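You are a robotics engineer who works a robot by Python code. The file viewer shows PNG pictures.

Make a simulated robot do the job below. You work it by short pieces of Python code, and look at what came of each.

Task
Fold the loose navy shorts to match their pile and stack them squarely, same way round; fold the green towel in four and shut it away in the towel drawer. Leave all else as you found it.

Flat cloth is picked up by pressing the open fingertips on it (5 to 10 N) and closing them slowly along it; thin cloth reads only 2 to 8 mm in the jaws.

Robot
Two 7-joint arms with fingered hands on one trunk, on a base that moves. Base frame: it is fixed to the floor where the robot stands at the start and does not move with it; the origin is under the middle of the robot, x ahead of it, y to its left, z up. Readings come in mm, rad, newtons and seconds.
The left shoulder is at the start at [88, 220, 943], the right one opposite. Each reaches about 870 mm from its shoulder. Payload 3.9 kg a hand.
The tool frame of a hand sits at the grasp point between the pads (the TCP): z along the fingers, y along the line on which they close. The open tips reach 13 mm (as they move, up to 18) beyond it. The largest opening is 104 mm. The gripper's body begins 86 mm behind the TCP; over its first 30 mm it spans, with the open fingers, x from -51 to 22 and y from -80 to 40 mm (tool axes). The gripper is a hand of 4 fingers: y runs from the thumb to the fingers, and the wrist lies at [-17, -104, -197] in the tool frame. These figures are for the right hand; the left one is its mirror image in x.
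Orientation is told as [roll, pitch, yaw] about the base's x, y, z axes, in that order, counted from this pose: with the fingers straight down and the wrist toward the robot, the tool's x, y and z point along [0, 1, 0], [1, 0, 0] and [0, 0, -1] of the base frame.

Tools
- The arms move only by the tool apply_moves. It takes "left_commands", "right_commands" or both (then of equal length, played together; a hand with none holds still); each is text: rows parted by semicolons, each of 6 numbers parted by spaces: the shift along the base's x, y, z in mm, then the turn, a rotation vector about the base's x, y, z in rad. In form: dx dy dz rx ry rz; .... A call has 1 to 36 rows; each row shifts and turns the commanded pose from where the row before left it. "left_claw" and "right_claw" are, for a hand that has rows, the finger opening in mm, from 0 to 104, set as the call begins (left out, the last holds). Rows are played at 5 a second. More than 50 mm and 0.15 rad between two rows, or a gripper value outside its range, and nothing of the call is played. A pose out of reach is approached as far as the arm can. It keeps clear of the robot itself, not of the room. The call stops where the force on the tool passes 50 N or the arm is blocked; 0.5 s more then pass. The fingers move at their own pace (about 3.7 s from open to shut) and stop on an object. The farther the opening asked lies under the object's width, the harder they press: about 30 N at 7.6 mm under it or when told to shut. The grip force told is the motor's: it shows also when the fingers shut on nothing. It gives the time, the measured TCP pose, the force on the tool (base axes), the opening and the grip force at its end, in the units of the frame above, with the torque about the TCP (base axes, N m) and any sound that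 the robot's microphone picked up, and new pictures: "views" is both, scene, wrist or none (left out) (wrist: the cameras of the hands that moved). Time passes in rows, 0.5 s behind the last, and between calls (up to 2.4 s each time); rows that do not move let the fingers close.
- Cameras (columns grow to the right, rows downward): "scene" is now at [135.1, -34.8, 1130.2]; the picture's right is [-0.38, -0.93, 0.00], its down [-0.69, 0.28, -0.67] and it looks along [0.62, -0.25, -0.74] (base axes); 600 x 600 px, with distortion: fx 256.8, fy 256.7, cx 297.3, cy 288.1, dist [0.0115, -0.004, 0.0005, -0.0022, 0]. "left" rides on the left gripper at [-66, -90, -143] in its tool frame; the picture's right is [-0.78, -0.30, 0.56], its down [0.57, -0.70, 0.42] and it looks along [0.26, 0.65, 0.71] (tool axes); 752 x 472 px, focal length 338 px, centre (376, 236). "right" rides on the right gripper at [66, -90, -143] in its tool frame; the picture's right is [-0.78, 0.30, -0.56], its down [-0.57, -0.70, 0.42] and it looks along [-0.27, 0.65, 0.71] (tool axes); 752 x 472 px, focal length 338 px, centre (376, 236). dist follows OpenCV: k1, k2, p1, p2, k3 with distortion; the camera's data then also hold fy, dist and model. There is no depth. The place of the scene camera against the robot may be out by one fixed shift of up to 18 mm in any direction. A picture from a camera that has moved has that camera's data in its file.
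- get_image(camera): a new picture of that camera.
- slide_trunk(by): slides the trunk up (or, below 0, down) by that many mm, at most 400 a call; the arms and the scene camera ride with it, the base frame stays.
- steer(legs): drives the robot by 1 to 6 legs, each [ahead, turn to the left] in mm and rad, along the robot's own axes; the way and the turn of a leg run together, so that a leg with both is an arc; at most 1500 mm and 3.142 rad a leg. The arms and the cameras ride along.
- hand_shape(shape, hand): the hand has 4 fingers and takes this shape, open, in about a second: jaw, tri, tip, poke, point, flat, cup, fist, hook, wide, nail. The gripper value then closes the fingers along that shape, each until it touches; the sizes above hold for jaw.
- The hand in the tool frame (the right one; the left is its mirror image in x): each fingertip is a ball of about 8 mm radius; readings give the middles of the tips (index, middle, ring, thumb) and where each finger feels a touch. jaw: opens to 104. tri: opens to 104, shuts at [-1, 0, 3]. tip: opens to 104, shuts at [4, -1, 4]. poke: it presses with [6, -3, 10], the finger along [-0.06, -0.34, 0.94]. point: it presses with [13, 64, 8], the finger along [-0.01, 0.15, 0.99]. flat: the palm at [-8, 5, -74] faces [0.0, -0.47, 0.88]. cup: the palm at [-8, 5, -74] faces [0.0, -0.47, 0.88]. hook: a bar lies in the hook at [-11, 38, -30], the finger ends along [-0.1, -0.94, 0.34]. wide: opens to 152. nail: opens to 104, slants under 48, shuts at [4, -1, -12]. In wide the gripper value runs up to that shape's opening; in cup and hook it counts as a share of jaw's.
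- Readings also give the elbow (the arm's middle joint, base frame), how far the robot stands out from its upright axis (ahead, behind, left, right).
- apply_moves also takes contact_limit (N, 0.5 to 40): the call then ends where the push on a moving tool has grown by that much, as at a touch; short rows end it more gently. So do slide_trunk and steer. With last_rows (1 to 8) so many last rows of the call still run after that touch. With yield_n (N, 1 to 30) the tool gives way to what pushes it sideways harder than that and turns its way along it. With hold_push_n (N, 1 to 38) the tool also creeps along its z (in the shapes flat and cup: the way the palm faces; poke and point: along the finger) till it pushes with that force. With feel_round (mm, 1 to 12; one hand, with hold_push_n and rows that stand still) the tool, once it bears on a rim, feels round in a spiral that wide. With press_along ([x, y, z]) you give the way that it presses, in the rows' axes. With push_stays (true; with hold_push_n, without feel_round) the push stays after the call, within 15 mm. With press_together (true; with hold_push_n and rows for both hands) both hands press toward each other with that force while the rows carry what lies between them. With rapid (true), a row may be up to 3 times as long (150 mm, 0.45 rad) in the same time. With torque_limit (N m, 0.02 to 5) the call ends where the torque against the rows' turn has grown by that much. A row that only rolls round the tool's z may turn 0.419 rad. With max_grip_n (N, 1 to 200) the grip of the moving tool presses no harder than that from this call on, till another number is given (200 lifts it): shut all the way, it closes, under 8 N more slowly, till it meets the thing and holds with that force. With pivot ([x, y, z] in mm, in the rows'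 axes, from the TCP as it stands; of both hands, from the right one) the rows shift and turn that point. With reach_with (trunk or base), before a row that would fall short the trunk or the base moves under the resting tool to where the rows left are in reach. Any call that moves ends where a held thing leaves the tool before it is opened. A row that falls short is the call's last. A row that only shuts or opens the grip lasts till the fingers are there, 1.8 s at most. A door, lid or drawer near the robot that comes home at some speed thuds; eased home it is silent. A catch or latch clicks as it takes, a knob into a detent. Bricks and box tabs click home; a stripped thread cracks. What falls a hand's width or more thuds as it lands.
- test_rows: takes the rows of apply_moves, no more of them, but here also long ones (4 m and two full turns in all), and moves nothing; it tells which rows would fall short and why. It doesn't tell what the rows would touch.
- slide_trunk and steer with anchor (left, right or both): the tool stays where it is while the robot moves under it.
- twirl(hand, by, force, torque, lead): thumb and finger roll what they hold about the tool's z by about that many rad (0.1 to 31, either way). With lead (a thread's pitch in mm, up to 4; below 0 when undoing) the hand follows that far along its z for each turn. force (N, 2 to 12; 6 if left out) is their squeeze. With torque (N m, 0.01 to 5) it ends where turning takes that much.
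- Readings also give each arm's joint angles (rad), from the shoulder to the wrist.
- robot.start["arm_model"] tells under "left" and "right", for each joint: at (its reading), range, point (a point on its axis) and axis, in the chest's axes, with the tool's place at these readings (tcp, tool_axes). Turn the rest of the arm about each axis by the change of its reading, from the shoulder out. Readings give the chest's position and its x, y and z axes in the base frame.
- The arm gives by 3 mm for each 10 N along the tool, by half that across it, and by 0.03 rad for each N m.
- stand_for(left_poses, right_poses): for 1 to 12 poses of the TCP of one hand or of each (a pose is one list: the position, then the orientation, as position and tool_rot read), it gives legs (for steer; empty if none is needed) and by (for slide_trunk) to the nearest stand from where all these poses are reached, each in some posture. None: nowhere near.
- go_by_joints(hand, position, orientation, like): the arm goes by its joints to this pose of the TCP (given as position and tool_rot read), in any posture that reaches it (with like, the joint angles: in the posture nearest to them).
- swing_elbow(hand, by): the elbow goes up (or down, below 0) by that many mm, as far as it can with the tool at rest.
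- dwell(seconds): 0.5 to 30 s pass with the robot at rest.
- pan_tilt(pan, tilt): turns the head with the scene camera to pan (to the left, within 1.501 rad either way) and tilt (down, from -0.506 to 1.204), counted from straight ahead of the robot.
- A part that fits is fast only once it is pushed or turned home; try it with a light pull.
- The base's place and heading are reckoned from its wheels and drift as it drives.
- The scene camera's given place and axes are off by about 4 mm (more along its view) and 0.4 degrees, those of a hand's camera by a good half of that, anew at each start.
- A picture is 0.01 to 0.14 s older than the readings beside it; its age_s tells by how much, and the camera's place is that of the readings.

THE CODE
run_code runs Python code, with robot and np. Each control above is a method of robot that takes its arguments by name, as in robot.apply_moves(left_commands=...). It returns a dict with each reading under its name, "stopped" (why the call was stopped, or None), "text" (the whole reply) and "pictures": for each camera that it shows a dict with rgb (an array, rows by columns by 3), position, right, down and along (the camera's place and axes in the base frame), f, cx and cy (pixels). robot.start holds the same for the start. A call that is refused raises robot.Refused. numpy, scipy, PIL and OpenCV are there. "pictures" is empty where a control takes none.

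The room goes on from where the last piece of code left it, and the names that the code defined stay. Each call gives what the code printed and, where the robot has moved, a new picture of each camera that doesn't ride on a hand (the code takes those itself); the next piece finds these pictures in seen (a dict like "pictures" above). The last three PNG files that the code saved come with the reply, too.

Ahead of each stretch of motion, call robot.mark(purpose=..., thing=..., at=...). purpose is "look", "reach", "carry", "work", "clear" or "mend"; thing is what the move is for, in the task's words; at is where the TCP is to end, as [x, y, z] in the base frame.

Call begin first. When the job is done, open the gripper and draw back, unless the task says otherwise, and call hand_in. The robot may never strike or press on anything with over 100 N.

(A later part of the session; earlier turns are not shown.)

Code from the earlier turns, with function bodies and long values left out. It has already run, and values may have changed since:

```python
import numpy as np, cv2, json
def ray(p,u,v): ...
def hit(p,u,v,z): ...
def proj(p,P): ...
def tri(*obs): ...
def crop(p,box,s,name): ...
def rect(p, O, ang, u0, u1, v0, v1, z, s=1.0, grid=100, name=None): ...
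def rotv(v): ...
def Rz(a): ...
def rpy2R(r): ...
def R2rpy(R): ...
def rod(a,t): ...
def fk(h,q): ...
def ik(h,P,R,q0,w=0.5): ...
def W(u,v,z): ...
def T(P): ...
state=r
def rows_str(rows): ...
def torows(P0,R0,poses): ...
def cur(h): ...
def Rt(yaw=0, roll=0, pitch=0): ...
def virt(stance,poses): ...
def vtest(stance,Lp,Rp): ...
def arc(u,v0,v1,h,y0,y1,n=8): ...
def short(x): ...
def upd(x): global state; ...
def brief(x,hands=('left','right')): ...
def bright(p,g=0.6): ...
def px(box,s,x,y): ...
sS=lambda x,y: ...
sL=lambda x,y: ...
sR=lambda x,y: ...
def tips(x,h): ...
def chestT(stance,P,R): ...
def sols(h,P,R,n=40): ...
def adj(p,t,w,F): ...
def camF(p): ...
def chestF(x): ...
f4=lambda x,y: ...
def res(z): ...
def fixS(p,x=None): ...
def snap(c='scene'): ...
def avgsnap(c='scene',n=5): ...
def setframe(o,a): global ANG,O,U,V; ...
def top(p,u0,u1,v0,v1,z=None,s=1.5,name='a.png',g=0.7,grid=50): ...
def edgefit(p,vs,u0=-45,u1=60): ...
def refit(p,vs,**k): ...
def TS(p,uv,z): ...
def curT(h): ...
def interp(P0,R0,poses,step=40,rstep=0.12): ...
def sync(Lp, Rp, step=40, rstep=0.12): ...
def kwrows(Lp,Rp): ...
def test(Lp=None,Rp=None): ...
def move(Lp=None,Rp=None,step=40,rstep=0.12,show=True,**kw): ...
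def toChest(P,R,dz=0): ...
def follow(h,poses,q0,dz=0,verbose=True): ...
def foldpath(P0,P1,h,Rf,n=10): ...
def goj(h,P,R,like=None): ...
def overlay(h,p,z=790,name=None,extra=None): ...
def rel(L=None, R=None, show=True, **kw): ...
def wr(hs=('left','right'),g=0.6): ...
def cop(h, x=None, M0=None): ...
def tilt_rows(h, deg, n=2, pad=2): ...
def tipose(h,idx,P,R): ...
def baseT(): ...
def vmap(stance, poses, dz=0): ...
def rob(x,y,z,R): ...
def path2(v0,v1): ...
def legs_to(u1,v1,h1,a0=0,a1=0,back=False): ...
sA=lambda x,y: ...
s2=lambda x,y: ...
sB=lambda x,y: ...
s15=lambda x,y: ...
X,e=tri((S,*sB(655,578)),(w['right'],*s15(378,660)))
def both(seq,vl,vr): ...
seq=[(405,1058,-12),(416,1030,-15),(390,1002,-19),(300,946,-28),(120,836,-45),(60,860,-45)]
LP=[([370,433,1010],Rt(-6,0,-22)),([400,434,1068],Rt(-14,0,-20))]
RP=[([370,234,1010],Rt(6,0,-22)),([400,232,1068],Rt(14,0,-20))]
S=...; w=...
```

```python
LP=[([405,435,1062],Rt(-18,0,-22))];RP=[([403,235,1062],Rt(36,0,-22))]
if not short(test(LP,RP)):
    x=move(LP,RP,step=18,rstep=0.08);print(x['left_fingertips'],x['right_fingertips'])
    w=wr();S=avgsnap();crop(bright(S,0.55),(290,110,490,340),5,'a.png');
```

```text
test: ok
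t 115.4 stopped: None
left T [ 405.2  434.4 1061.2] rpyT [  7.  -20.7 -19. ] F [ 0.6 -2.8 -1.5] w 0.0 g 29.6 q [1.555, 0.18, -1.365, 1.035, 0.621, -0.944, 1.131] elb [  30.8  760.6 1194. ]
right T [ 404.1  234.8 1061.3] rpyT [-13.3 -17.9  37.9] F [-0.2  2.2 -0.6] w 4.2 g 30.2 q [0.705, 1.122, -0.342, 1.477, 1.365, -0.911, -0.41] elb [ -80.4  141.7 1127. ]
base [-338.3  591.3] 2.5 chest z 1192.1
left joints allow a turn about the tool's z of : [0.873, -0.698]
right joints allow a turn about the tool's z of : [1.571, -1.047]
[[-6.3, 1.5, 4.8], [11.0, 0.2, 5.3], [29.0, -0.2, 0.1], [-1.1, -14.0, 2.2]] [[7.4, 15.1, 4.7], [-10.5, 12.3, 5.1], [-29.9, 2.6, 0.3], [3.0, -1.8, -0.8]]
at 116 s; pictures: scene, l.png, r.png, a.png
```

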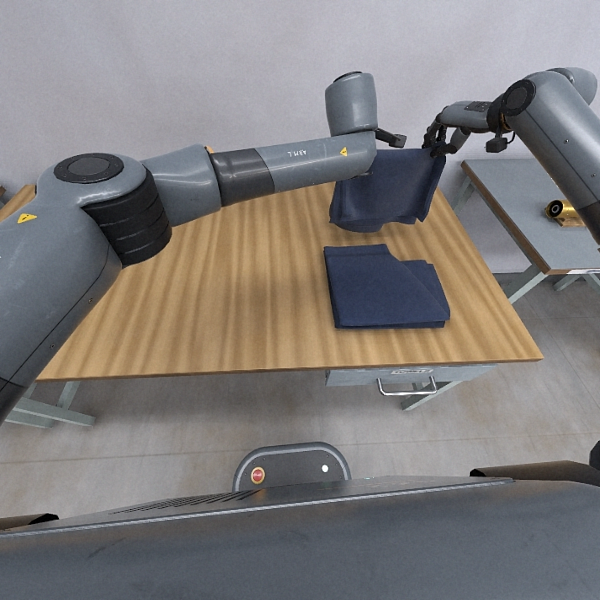

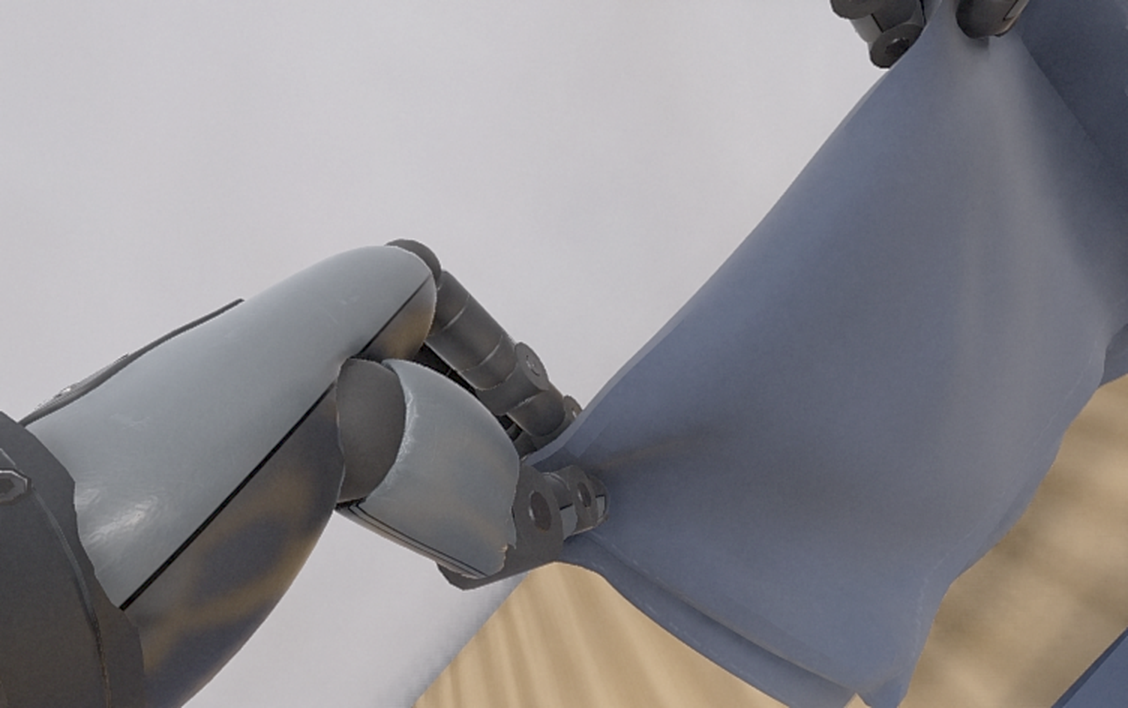

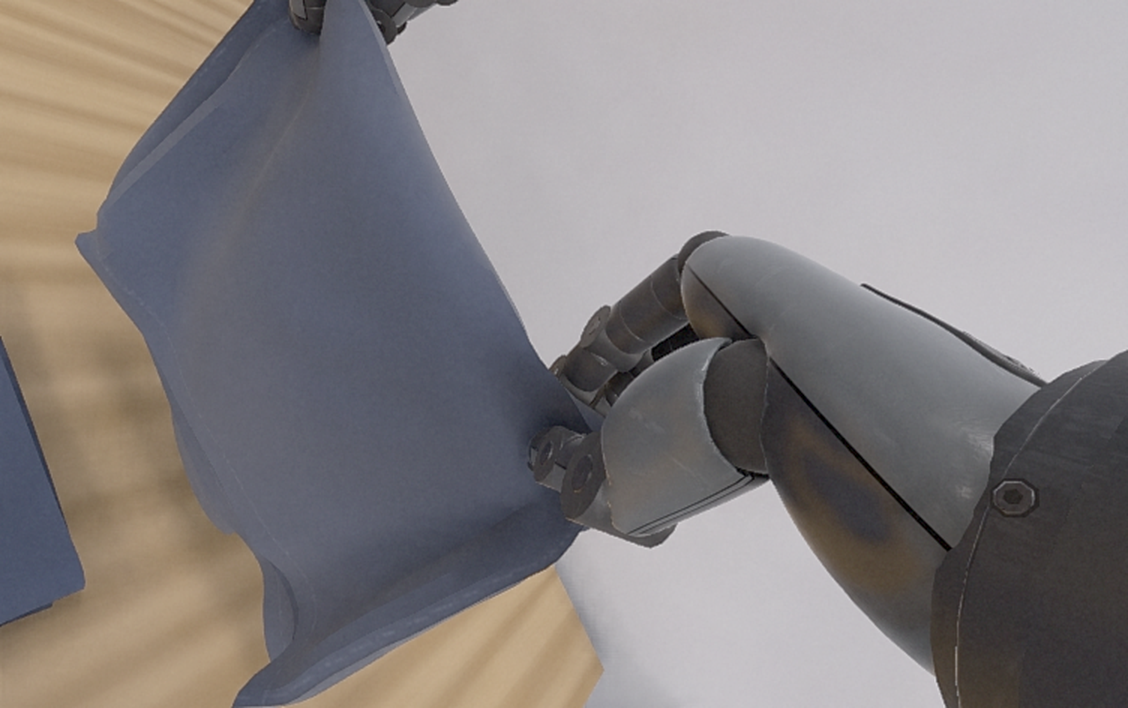

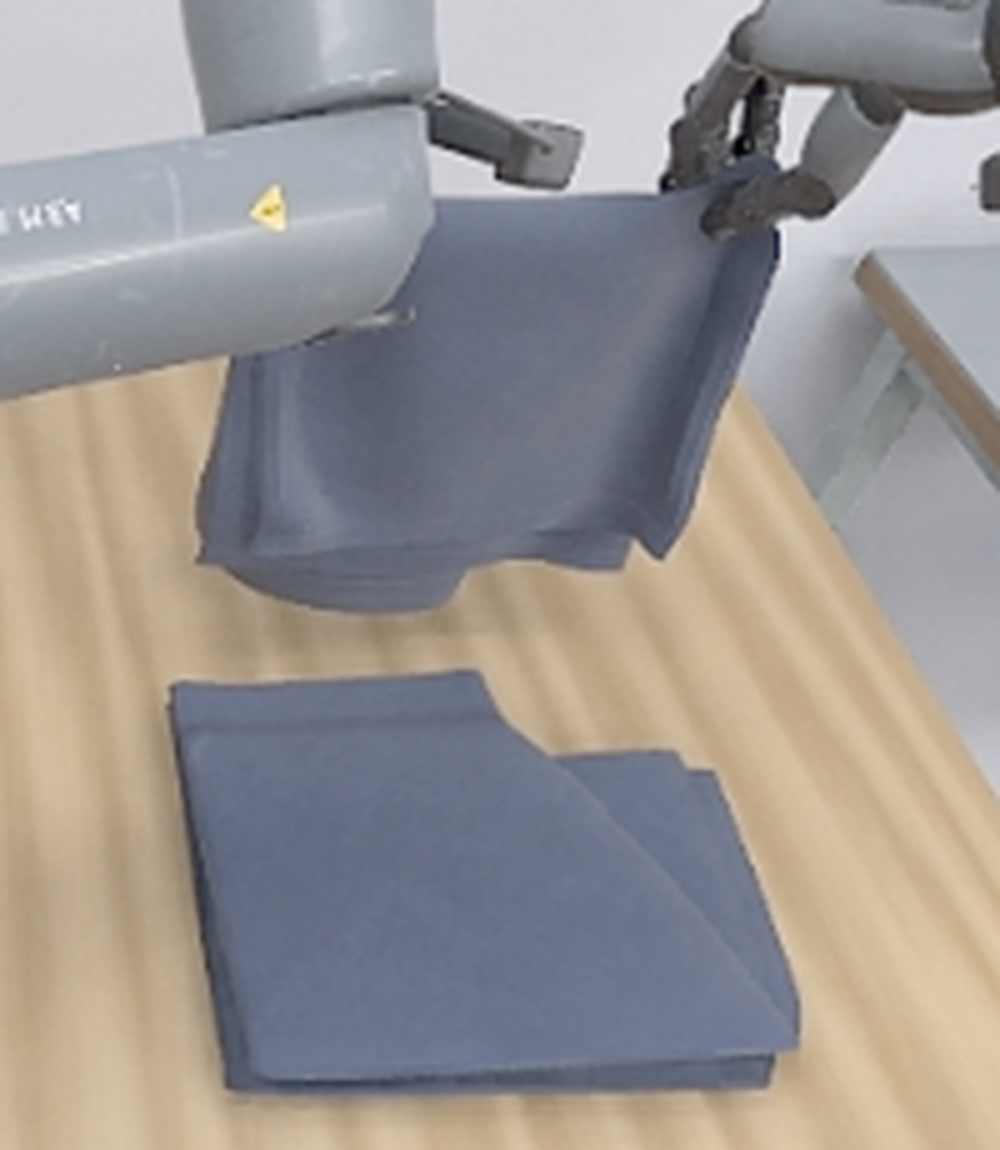

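```python
robot.mark(purpose="carry",thing="navy shorts, onto their pile",at=W(120,434,836).tolist())
def both2(seq,yl=-17,yr=28,d=199): return [([u,v,z],Rt(yl,0,p)) for u,v,z,p in seq],[([u,v-d,z],Rt(yr,0,p)) for u,v,z,p in seq]
seq=[(400,430,1026,-24),(368,412,996,-27),(350,410,980,-29),(300,448,938,-33),(240,444,902,-37),(120,434,836,-45),(60,434,860,-45)]
LP,RP=both2(seq)
if not short(test(LP,RP)):
    x=move(LP[:4],RP[:4],step=14)
    w=wr();S=avgsnap();crop(bright(S,0.55),(290,150,490,340),5,'a.png');
```

```text
test: ok
t 119.6 stopped: None
left T [299.6 448.5 938.5] rpyT [ 10.9 -31.1 -20.3] F [ 0.7 -2.9 -1.3] w 0.0 g 30.8 q [1.276, 0.318, -1.58, 1.485, 0.0, -1.148, 1.614] elb [  20.5  824.6 1117.2]
right T [299.5 248.4 938.8] rpyT [-16.9 -28.5  32.4] F [-0.4  1.1  0.1] w 4.1 g 30.3 q [-0.024, 1.051, -0.14, 1.946, 0.785, -0.456, -0.017] elb [-223.4  121.4 1043.1]
base [-338.3  591.3] 2.5 chest z 1191.1
left joints allow a turn about the tool's z of : [2.443, -1.222]
right joints allow a turn about the tool's z of : [1.222, -0.175]
at 120 s; pictures: scene, l.png, r.png, a.png
```

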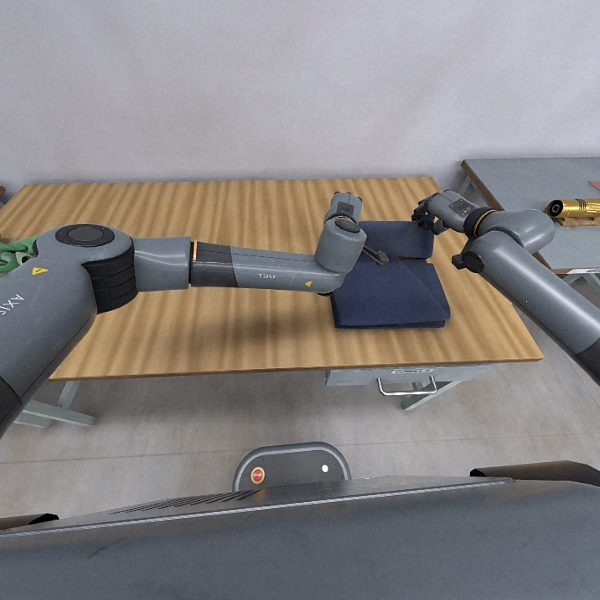

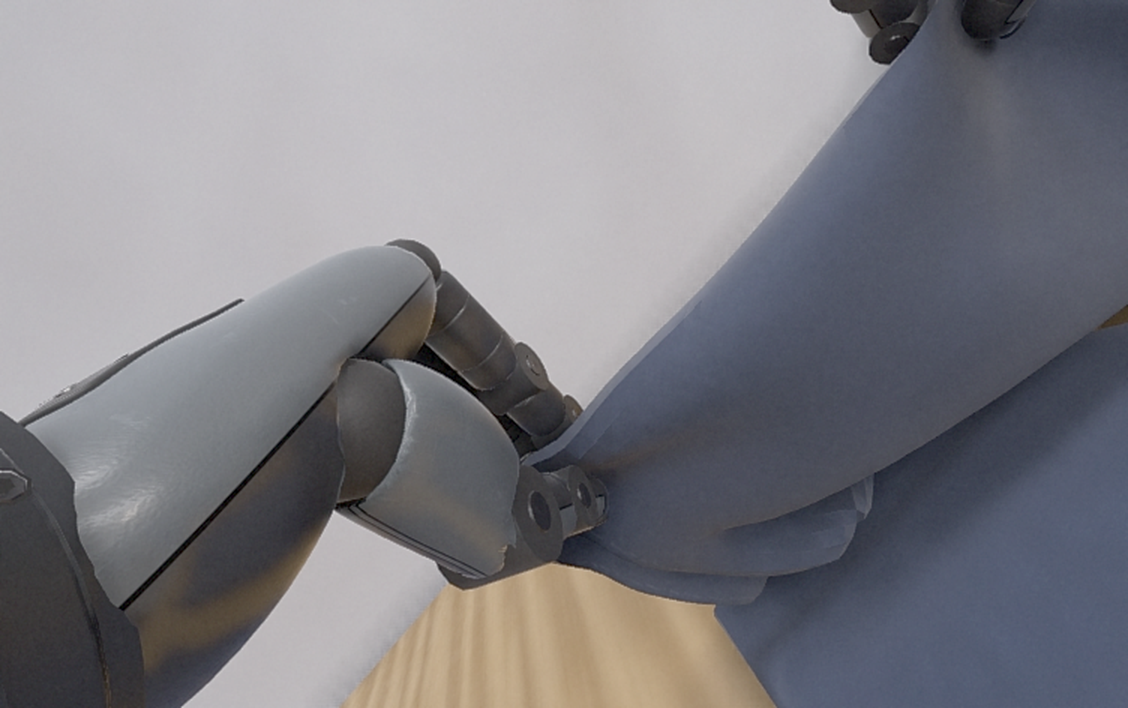

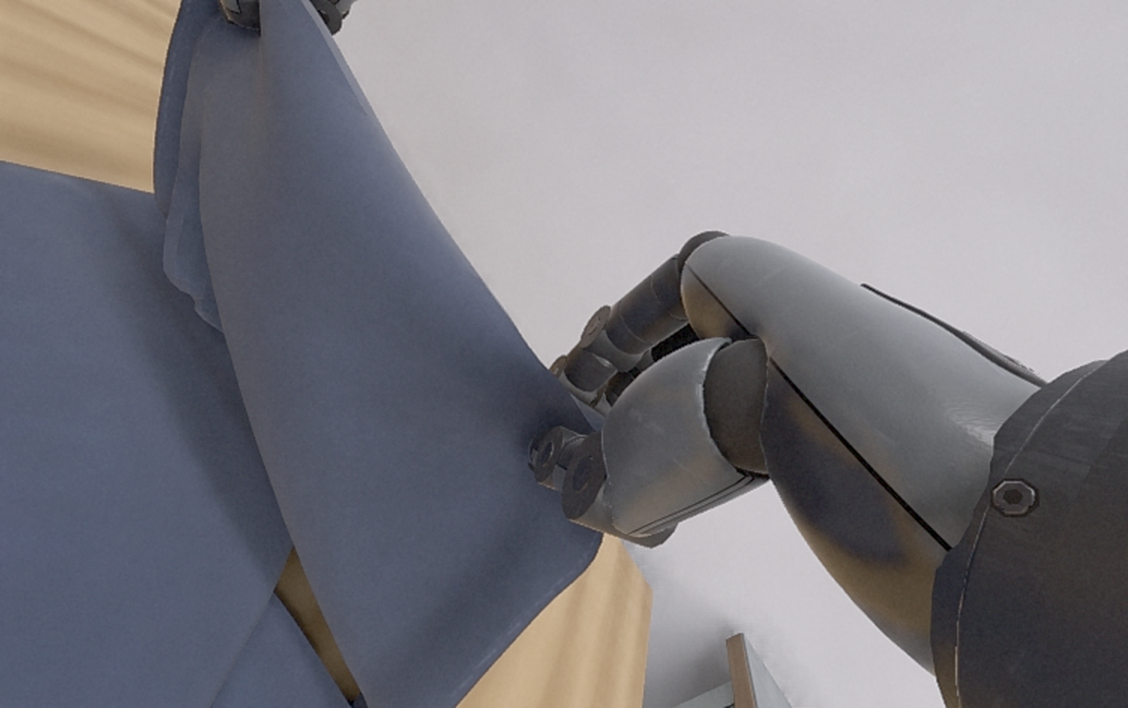

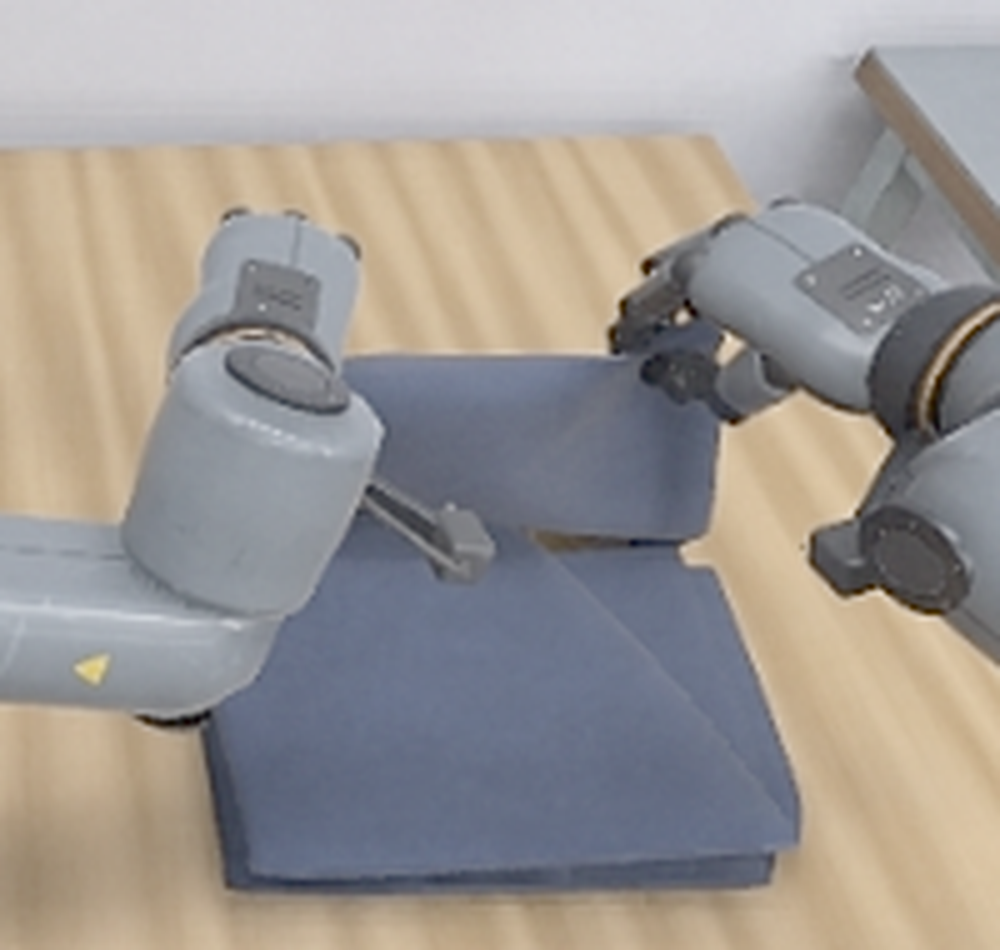

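```python
robot.mark(purpose="mend",thing="navy shorts, left hem corner tucked under",at=W(325,442,1003).tolist())
def Rr(roll,R): return rotv([np.radians(roll),0,0])@R
LP=[([326,446,1003],Rr(14,Rt(-22,0,-31)))];RP=[([302,259,942],Rr(12,Rt(24,0,-33)))]
if not short(test(LP,RP)):
    x=move(LP,RP,step=11)
    w=wr();S=avgsnap();crop(bright(S,0.55),(290,150,490,340),5,'a.png');
```

```text
test: ok
t 121.5 stopped: None
left T [ 326.3  445.7 1002.7] rpyT [ 26.3 -22.2 -31.4] F [ 1.  -2.9 -3.3] w 0.0 g 29.5 q [1.475, 0.29, -1.538, 1.428, 0.319, -1.164, 1.222] elb [  32.8  798.9 1174. ]
right T [302.5 258.8 942.2] rpyT [ -1.8 -35.   21.1] F [-0.2  1.1  0.4] w 4.1 g 29.3 q [-0.038, 0.979, -0.098, 1.927, 0.88, -0.4, 0.066] elb [-227.3  131.9 1026.9]
base [-338.3  591.3] 2.5 chest z 1191.5
left joints allow a turn about the tool's z of : [1.745, -1.047]
right joints allow a turn about the tool's z of : [1.222, -0.175]
at 122 s; pictures: scene, l.png, r.png, a.png
```

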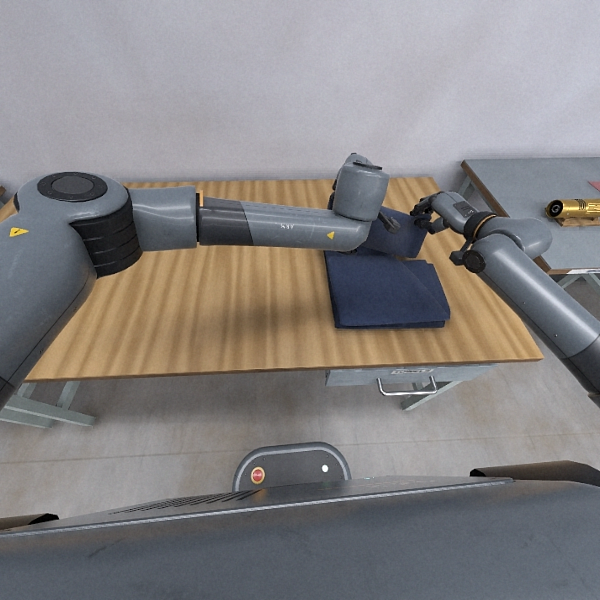

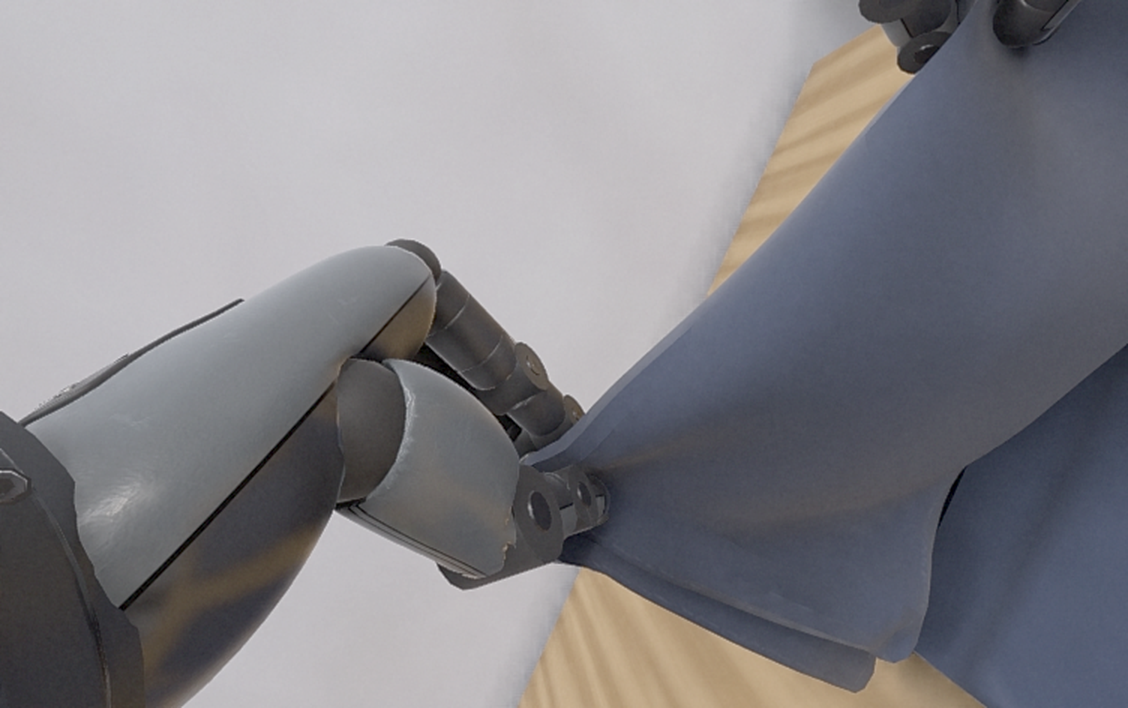

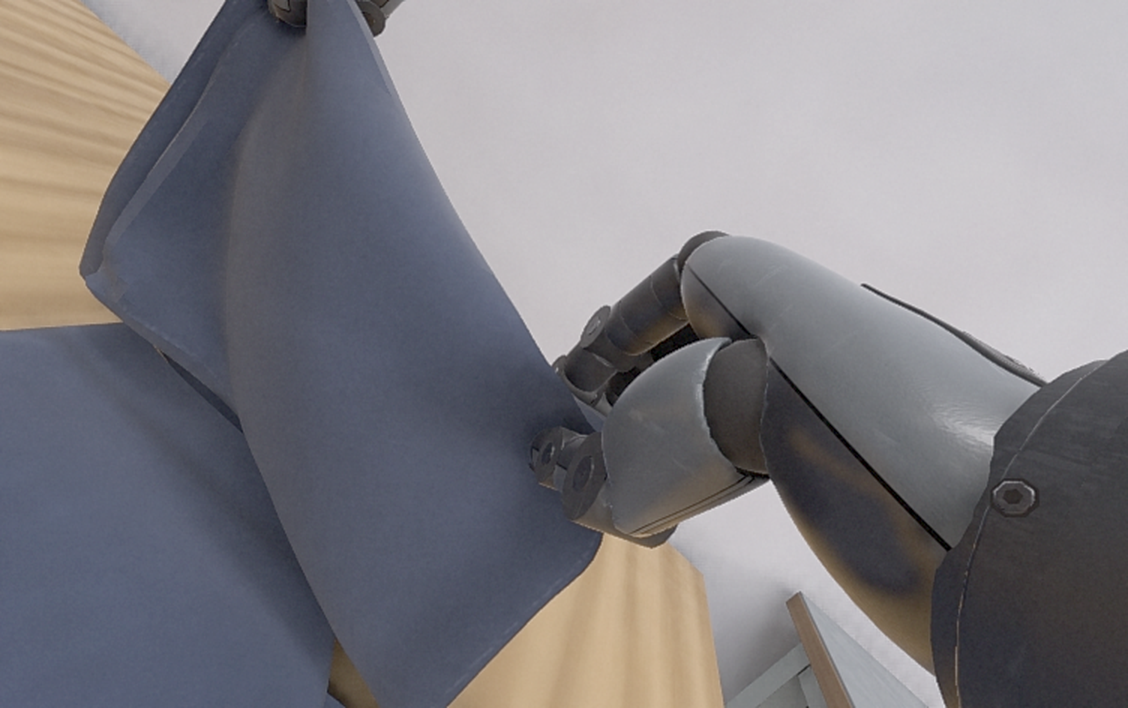

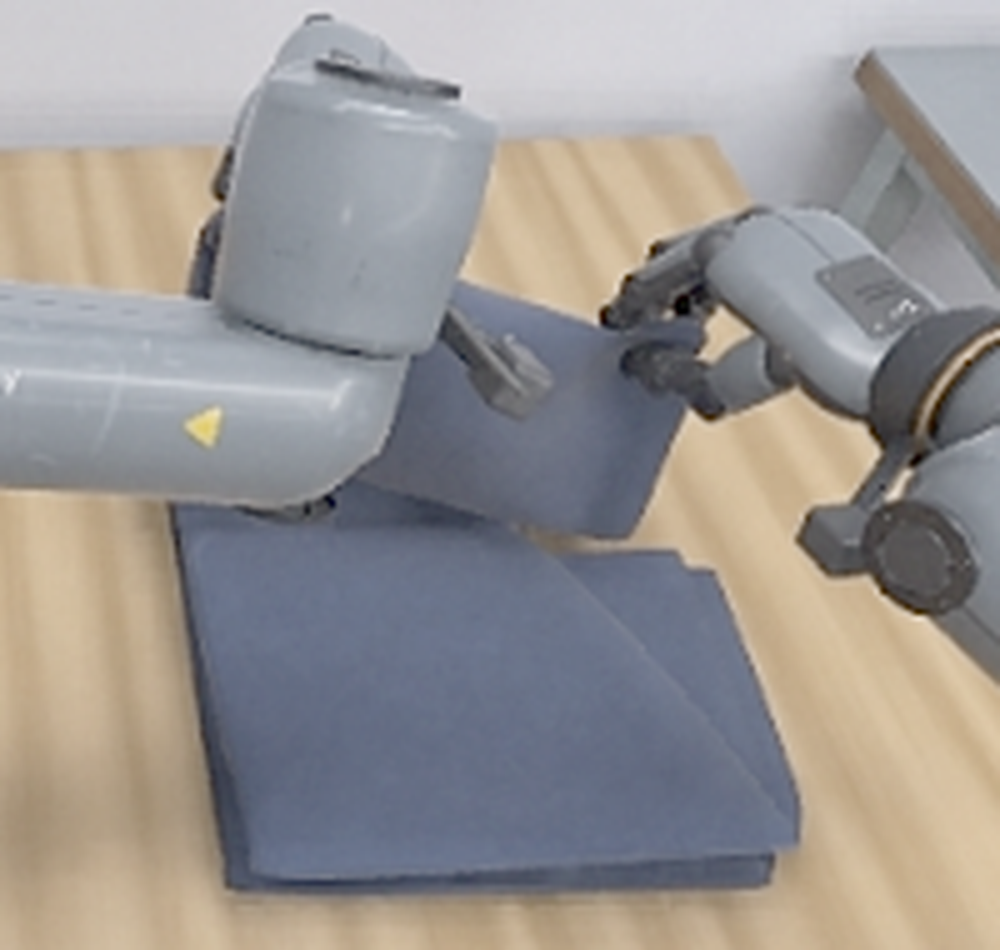

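```python
robot.mark(purpose="carry",thing="navy shorts, onto their pile",at=W(120,434,836).tolist())
LP=[([316,456,970],Rr(9,Rt(-22,0,-33))),([285,442,934],Rr(2,Rt(-20,0,-35))),([250,432,908],Rt(-18,0,-37))]
RP=[([300,262,938],Rr(8,Rt(24,0,-33))),([282,244,928],Rr(2,Rt(24,0,-35))),([250,233,908],Rt(24,0,-37))]
if not short(test(LP,RP)):
    x=move(LP,RP,step=12)
    w=wr();S=avgsnap();crop(bright(S,0.55),(290,150,490,340),5,'a.png');
```

```text
test: ok
t 124.6 stopped: None
left T [249.3 432.7 908.8] rpyT [ 13.4 -35.  -21.9] F [ 0.6 -2.4 -1.1] w 0.0 g 29.8 q [1.21, 0.255, -1.665, 1.524, -0.159, -1.283, 1.7] elb [  11.4  813.  1092. ]
right T [249.5 234.1 908.8] rpyT [-17.2 -33.2  29.2] F [ 0.1  1.6 -0.7] w 4.1 g 29.8 q [-0.272, 0.915, -0.035, 2.03, 0.621, -0.326, -0.005] elb [-288.5  139.6 1015.9]
base [-338.2  591.3] 2.5 chest z 1191.8
left joints allow a turn about the tool's z of : [1.92, -1.047]
right joints allow a turn about the tool's z of : [0.873, -0.349]
at 125 s; pictures: scene, l.png, r.png, a.png
```

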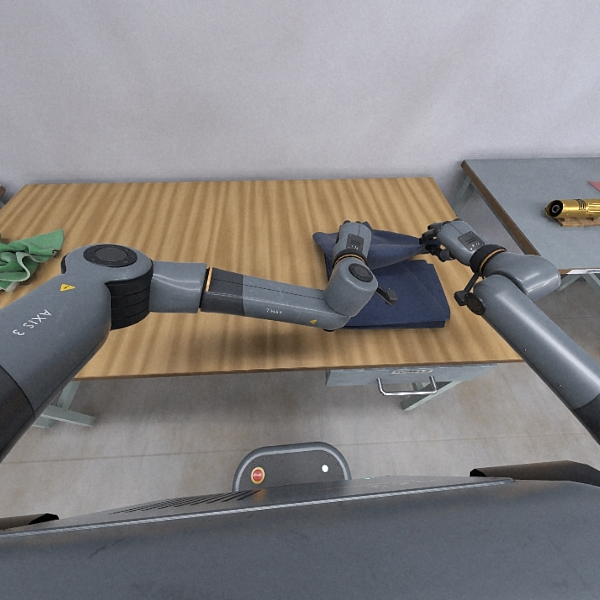

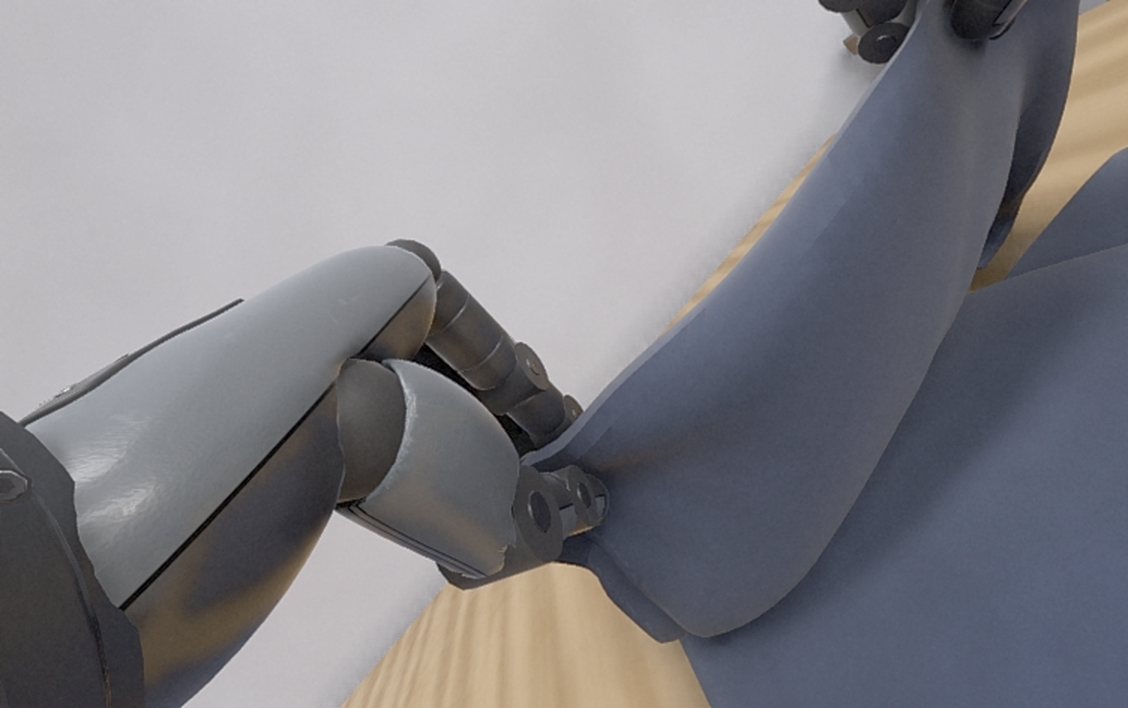

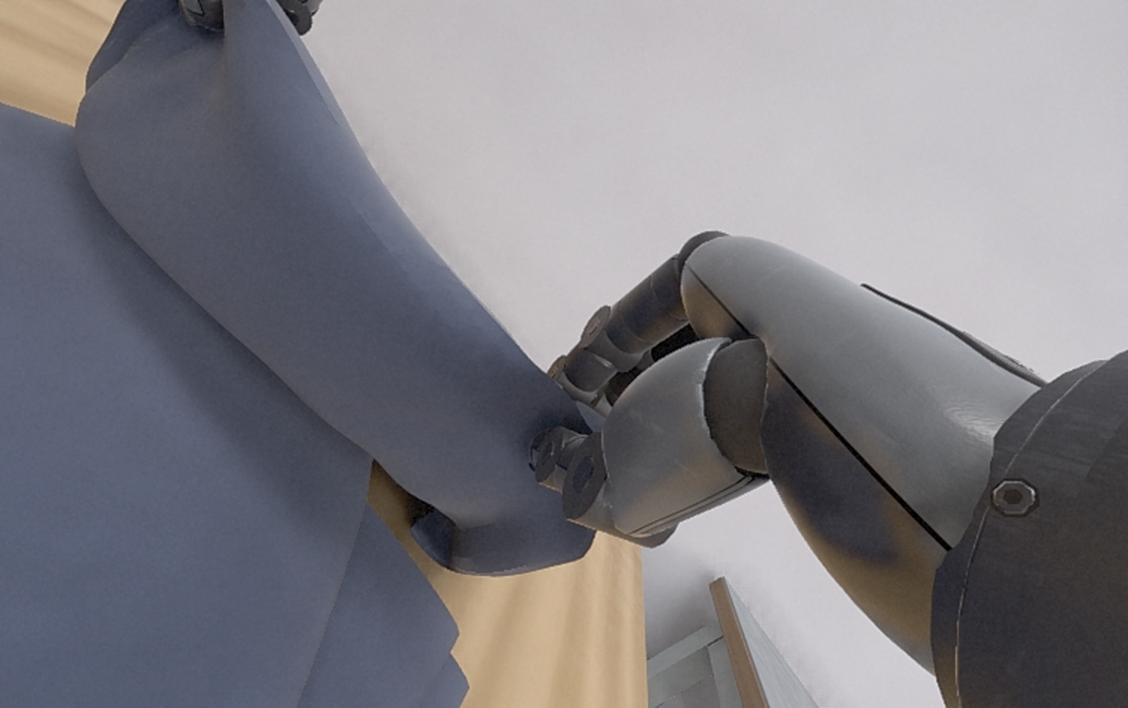

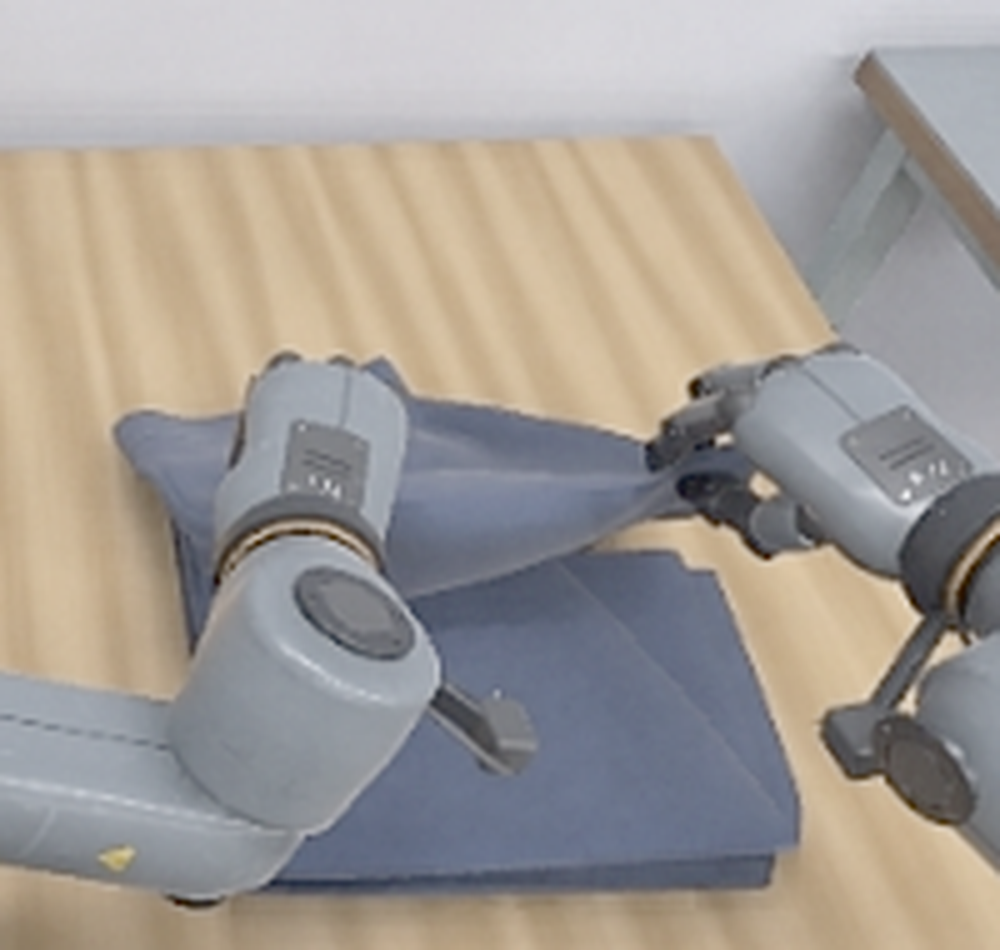

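```python
LP=[([195,418,880],Rt(-16,0,-40)),([150,422,858],Rt(-14,0,-43)),([128,430,842],Rt(-12,0,-45))]
RP=[([190,220,880],Rt(22,0,-40)),([146,224,858],Rt(20,0,-43)),([128,232,842],Rt(18,0,-45))]
if not short(test(LP,RP)):
    x=move(LP,RP,step=12)
    w=wr();S=avgsnap();top(S,40,450,100,560,z=822,s=2.5,name='a.png')
```

```text
test: ok
t 128.1 stopped: None
left T [128.7 429.2 842.6] rpyT [ 11.3 -43.4 -16.7] F [ 1.8 -2.8 -1. ] w 0.0 g 29.7 q [1.023, 0.112, -1.883, 1.539, -0.429, -1.634, 1.916] elb [ -24.5  789.6 1031. ]
right T [127.8 231.2 841.5] rpyT [-17.2 -42.5  24.3] F [-0.   0.4  0.4] w 4.1 g 30.0 q [-0.696, 0.649, -0.014, 2.124, 0.485, 0.063, -0.147] elb [-415.3  202.4 1008. ]
base [-338.2  591.3] 2.5 chest z 1191.5
left joints allow a turn about the tool's z of : [2.094, -0.873]
right joints allow a turn about the tool's z of : [0.524, -4.363]
at 128 s; pictures: scene, l.png, r.png, a.png
```

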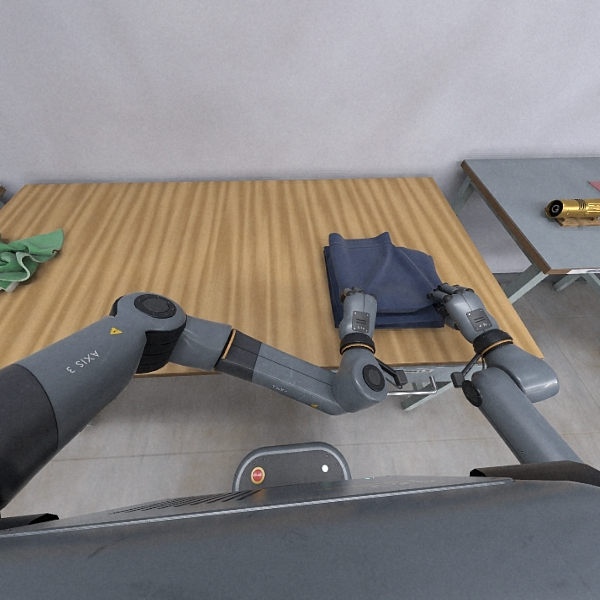

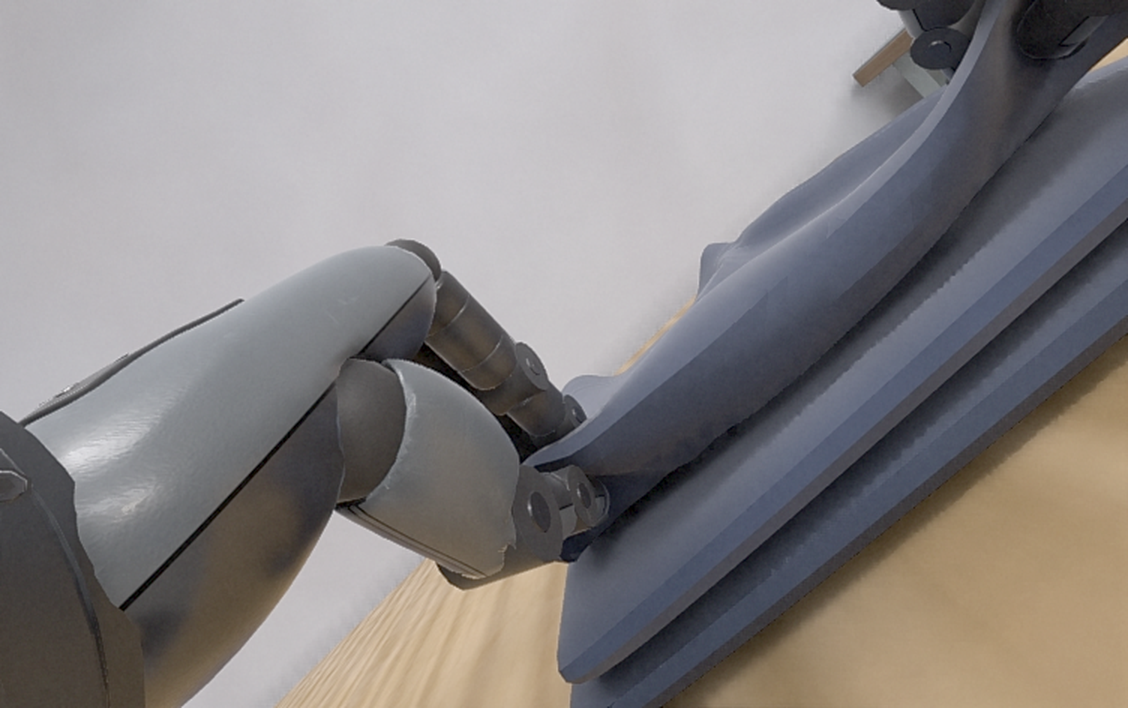

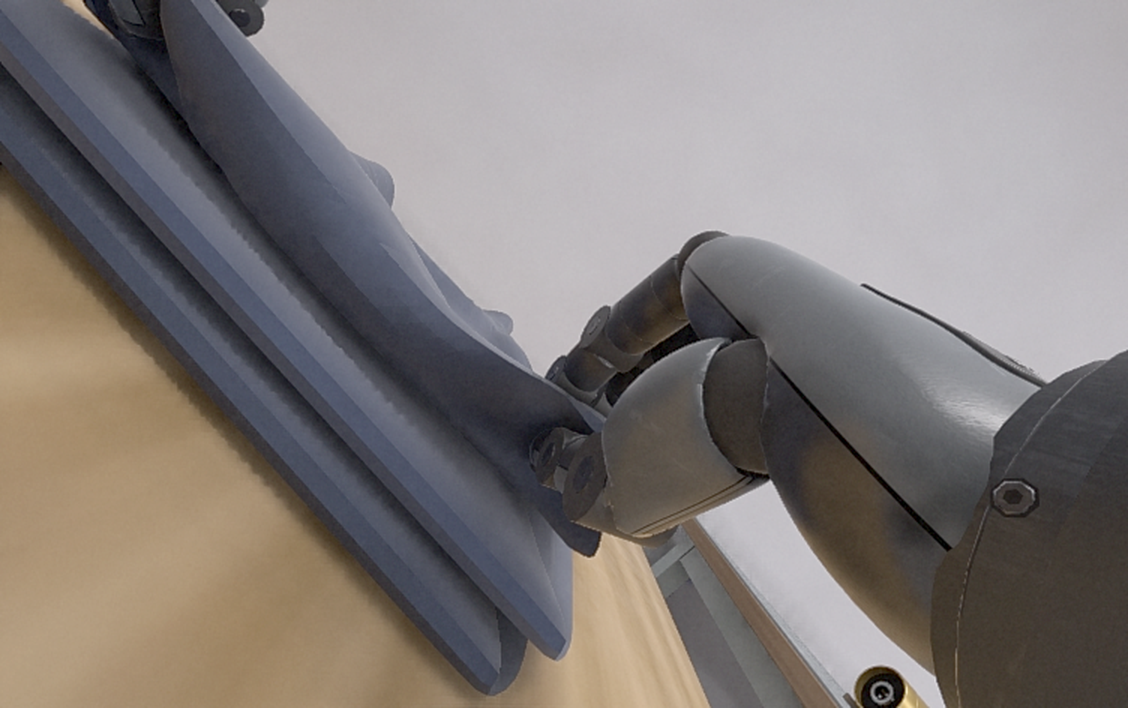

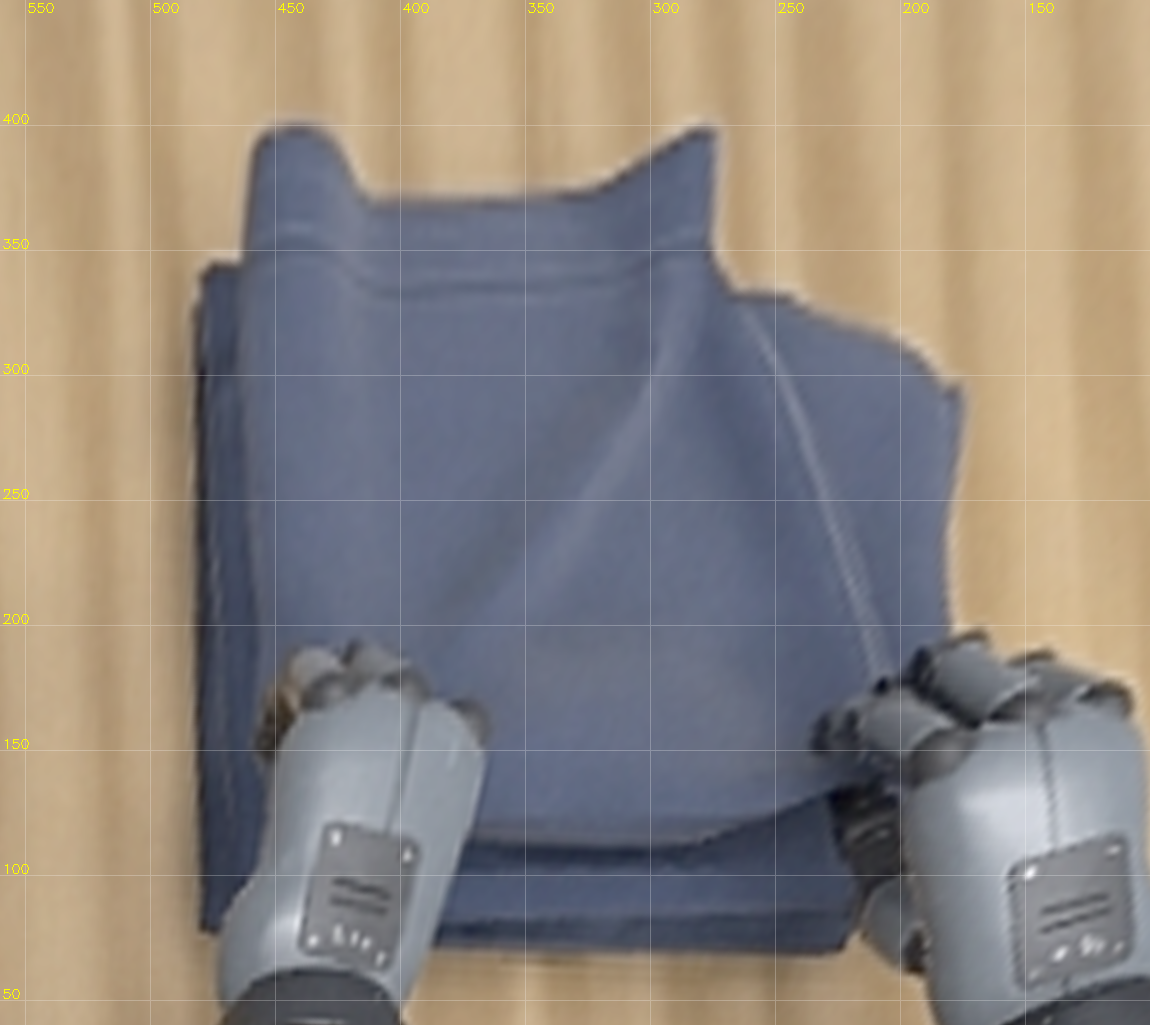

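```python
LP=[([120,438,840],Rt(-10,0,-46)),([112,440,838],Rt(-8,0,-47))]
RP=[([120,241,840],Rt(15,0,-46)),([111,243,838],Rt(12,0,-47))]
if not short(test(LP+[([60,440,850],Rt(-8,0,-47))],RP+[([60,243,850],Rt(12,0,-47))])):
    x=move(LP,RP,step=6)
    w=wr();S=avgsnap();top(S,40,450,100,560,z=822,s=2.5,name='a.png')
    for h in('left','right'): print([T(t) for t in tips(state,h)])
```

```text
test: ok
t 129.7 stopped: None
left T [111.4 440.9 837.8] rpyT [  8.9 -46.5 -12.1] F [ 2.6 -3.2 -0.7] w 0.0 g 30.0 q [0.969, 0.098, -1.911, 1.531, -0.494, -1.724, 1.967] elb [ -34.5  789.7 1016.9]
right T [111.8 243.3 838.2] rpyT [-12.6 -45.6  17.7] F [-0.3  0.4  0.7] w 4.1 g 29.9 q [-0.74, 0.529, -0.028, 2.154, 0.469, 0.094, -0.168] elb [-434.3  234.3  998. ]
base [-338.2  591.3] 2.5 chest z 1191.5
left joints allow a turn about the tool's z of : [2.094, -0.698]
right joints allow a turn about the tool's z of : [0.524, -4.363]
[array([116.2, 433.4, 836.6]), array([116.5, 451.8, 835.5]), array([114.1, 469.7, 840.7]), array([103.4, 441.9, 826. ])]
[array([124.2, 253.7, 844.7]), array([125.2, 235.7, 845.1]), array([118.1, 214.6, 844.4]), array([109.4, 245.4, 837.6])]
at 130 s; pictures: scene, l.png, r.png, a.png
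```

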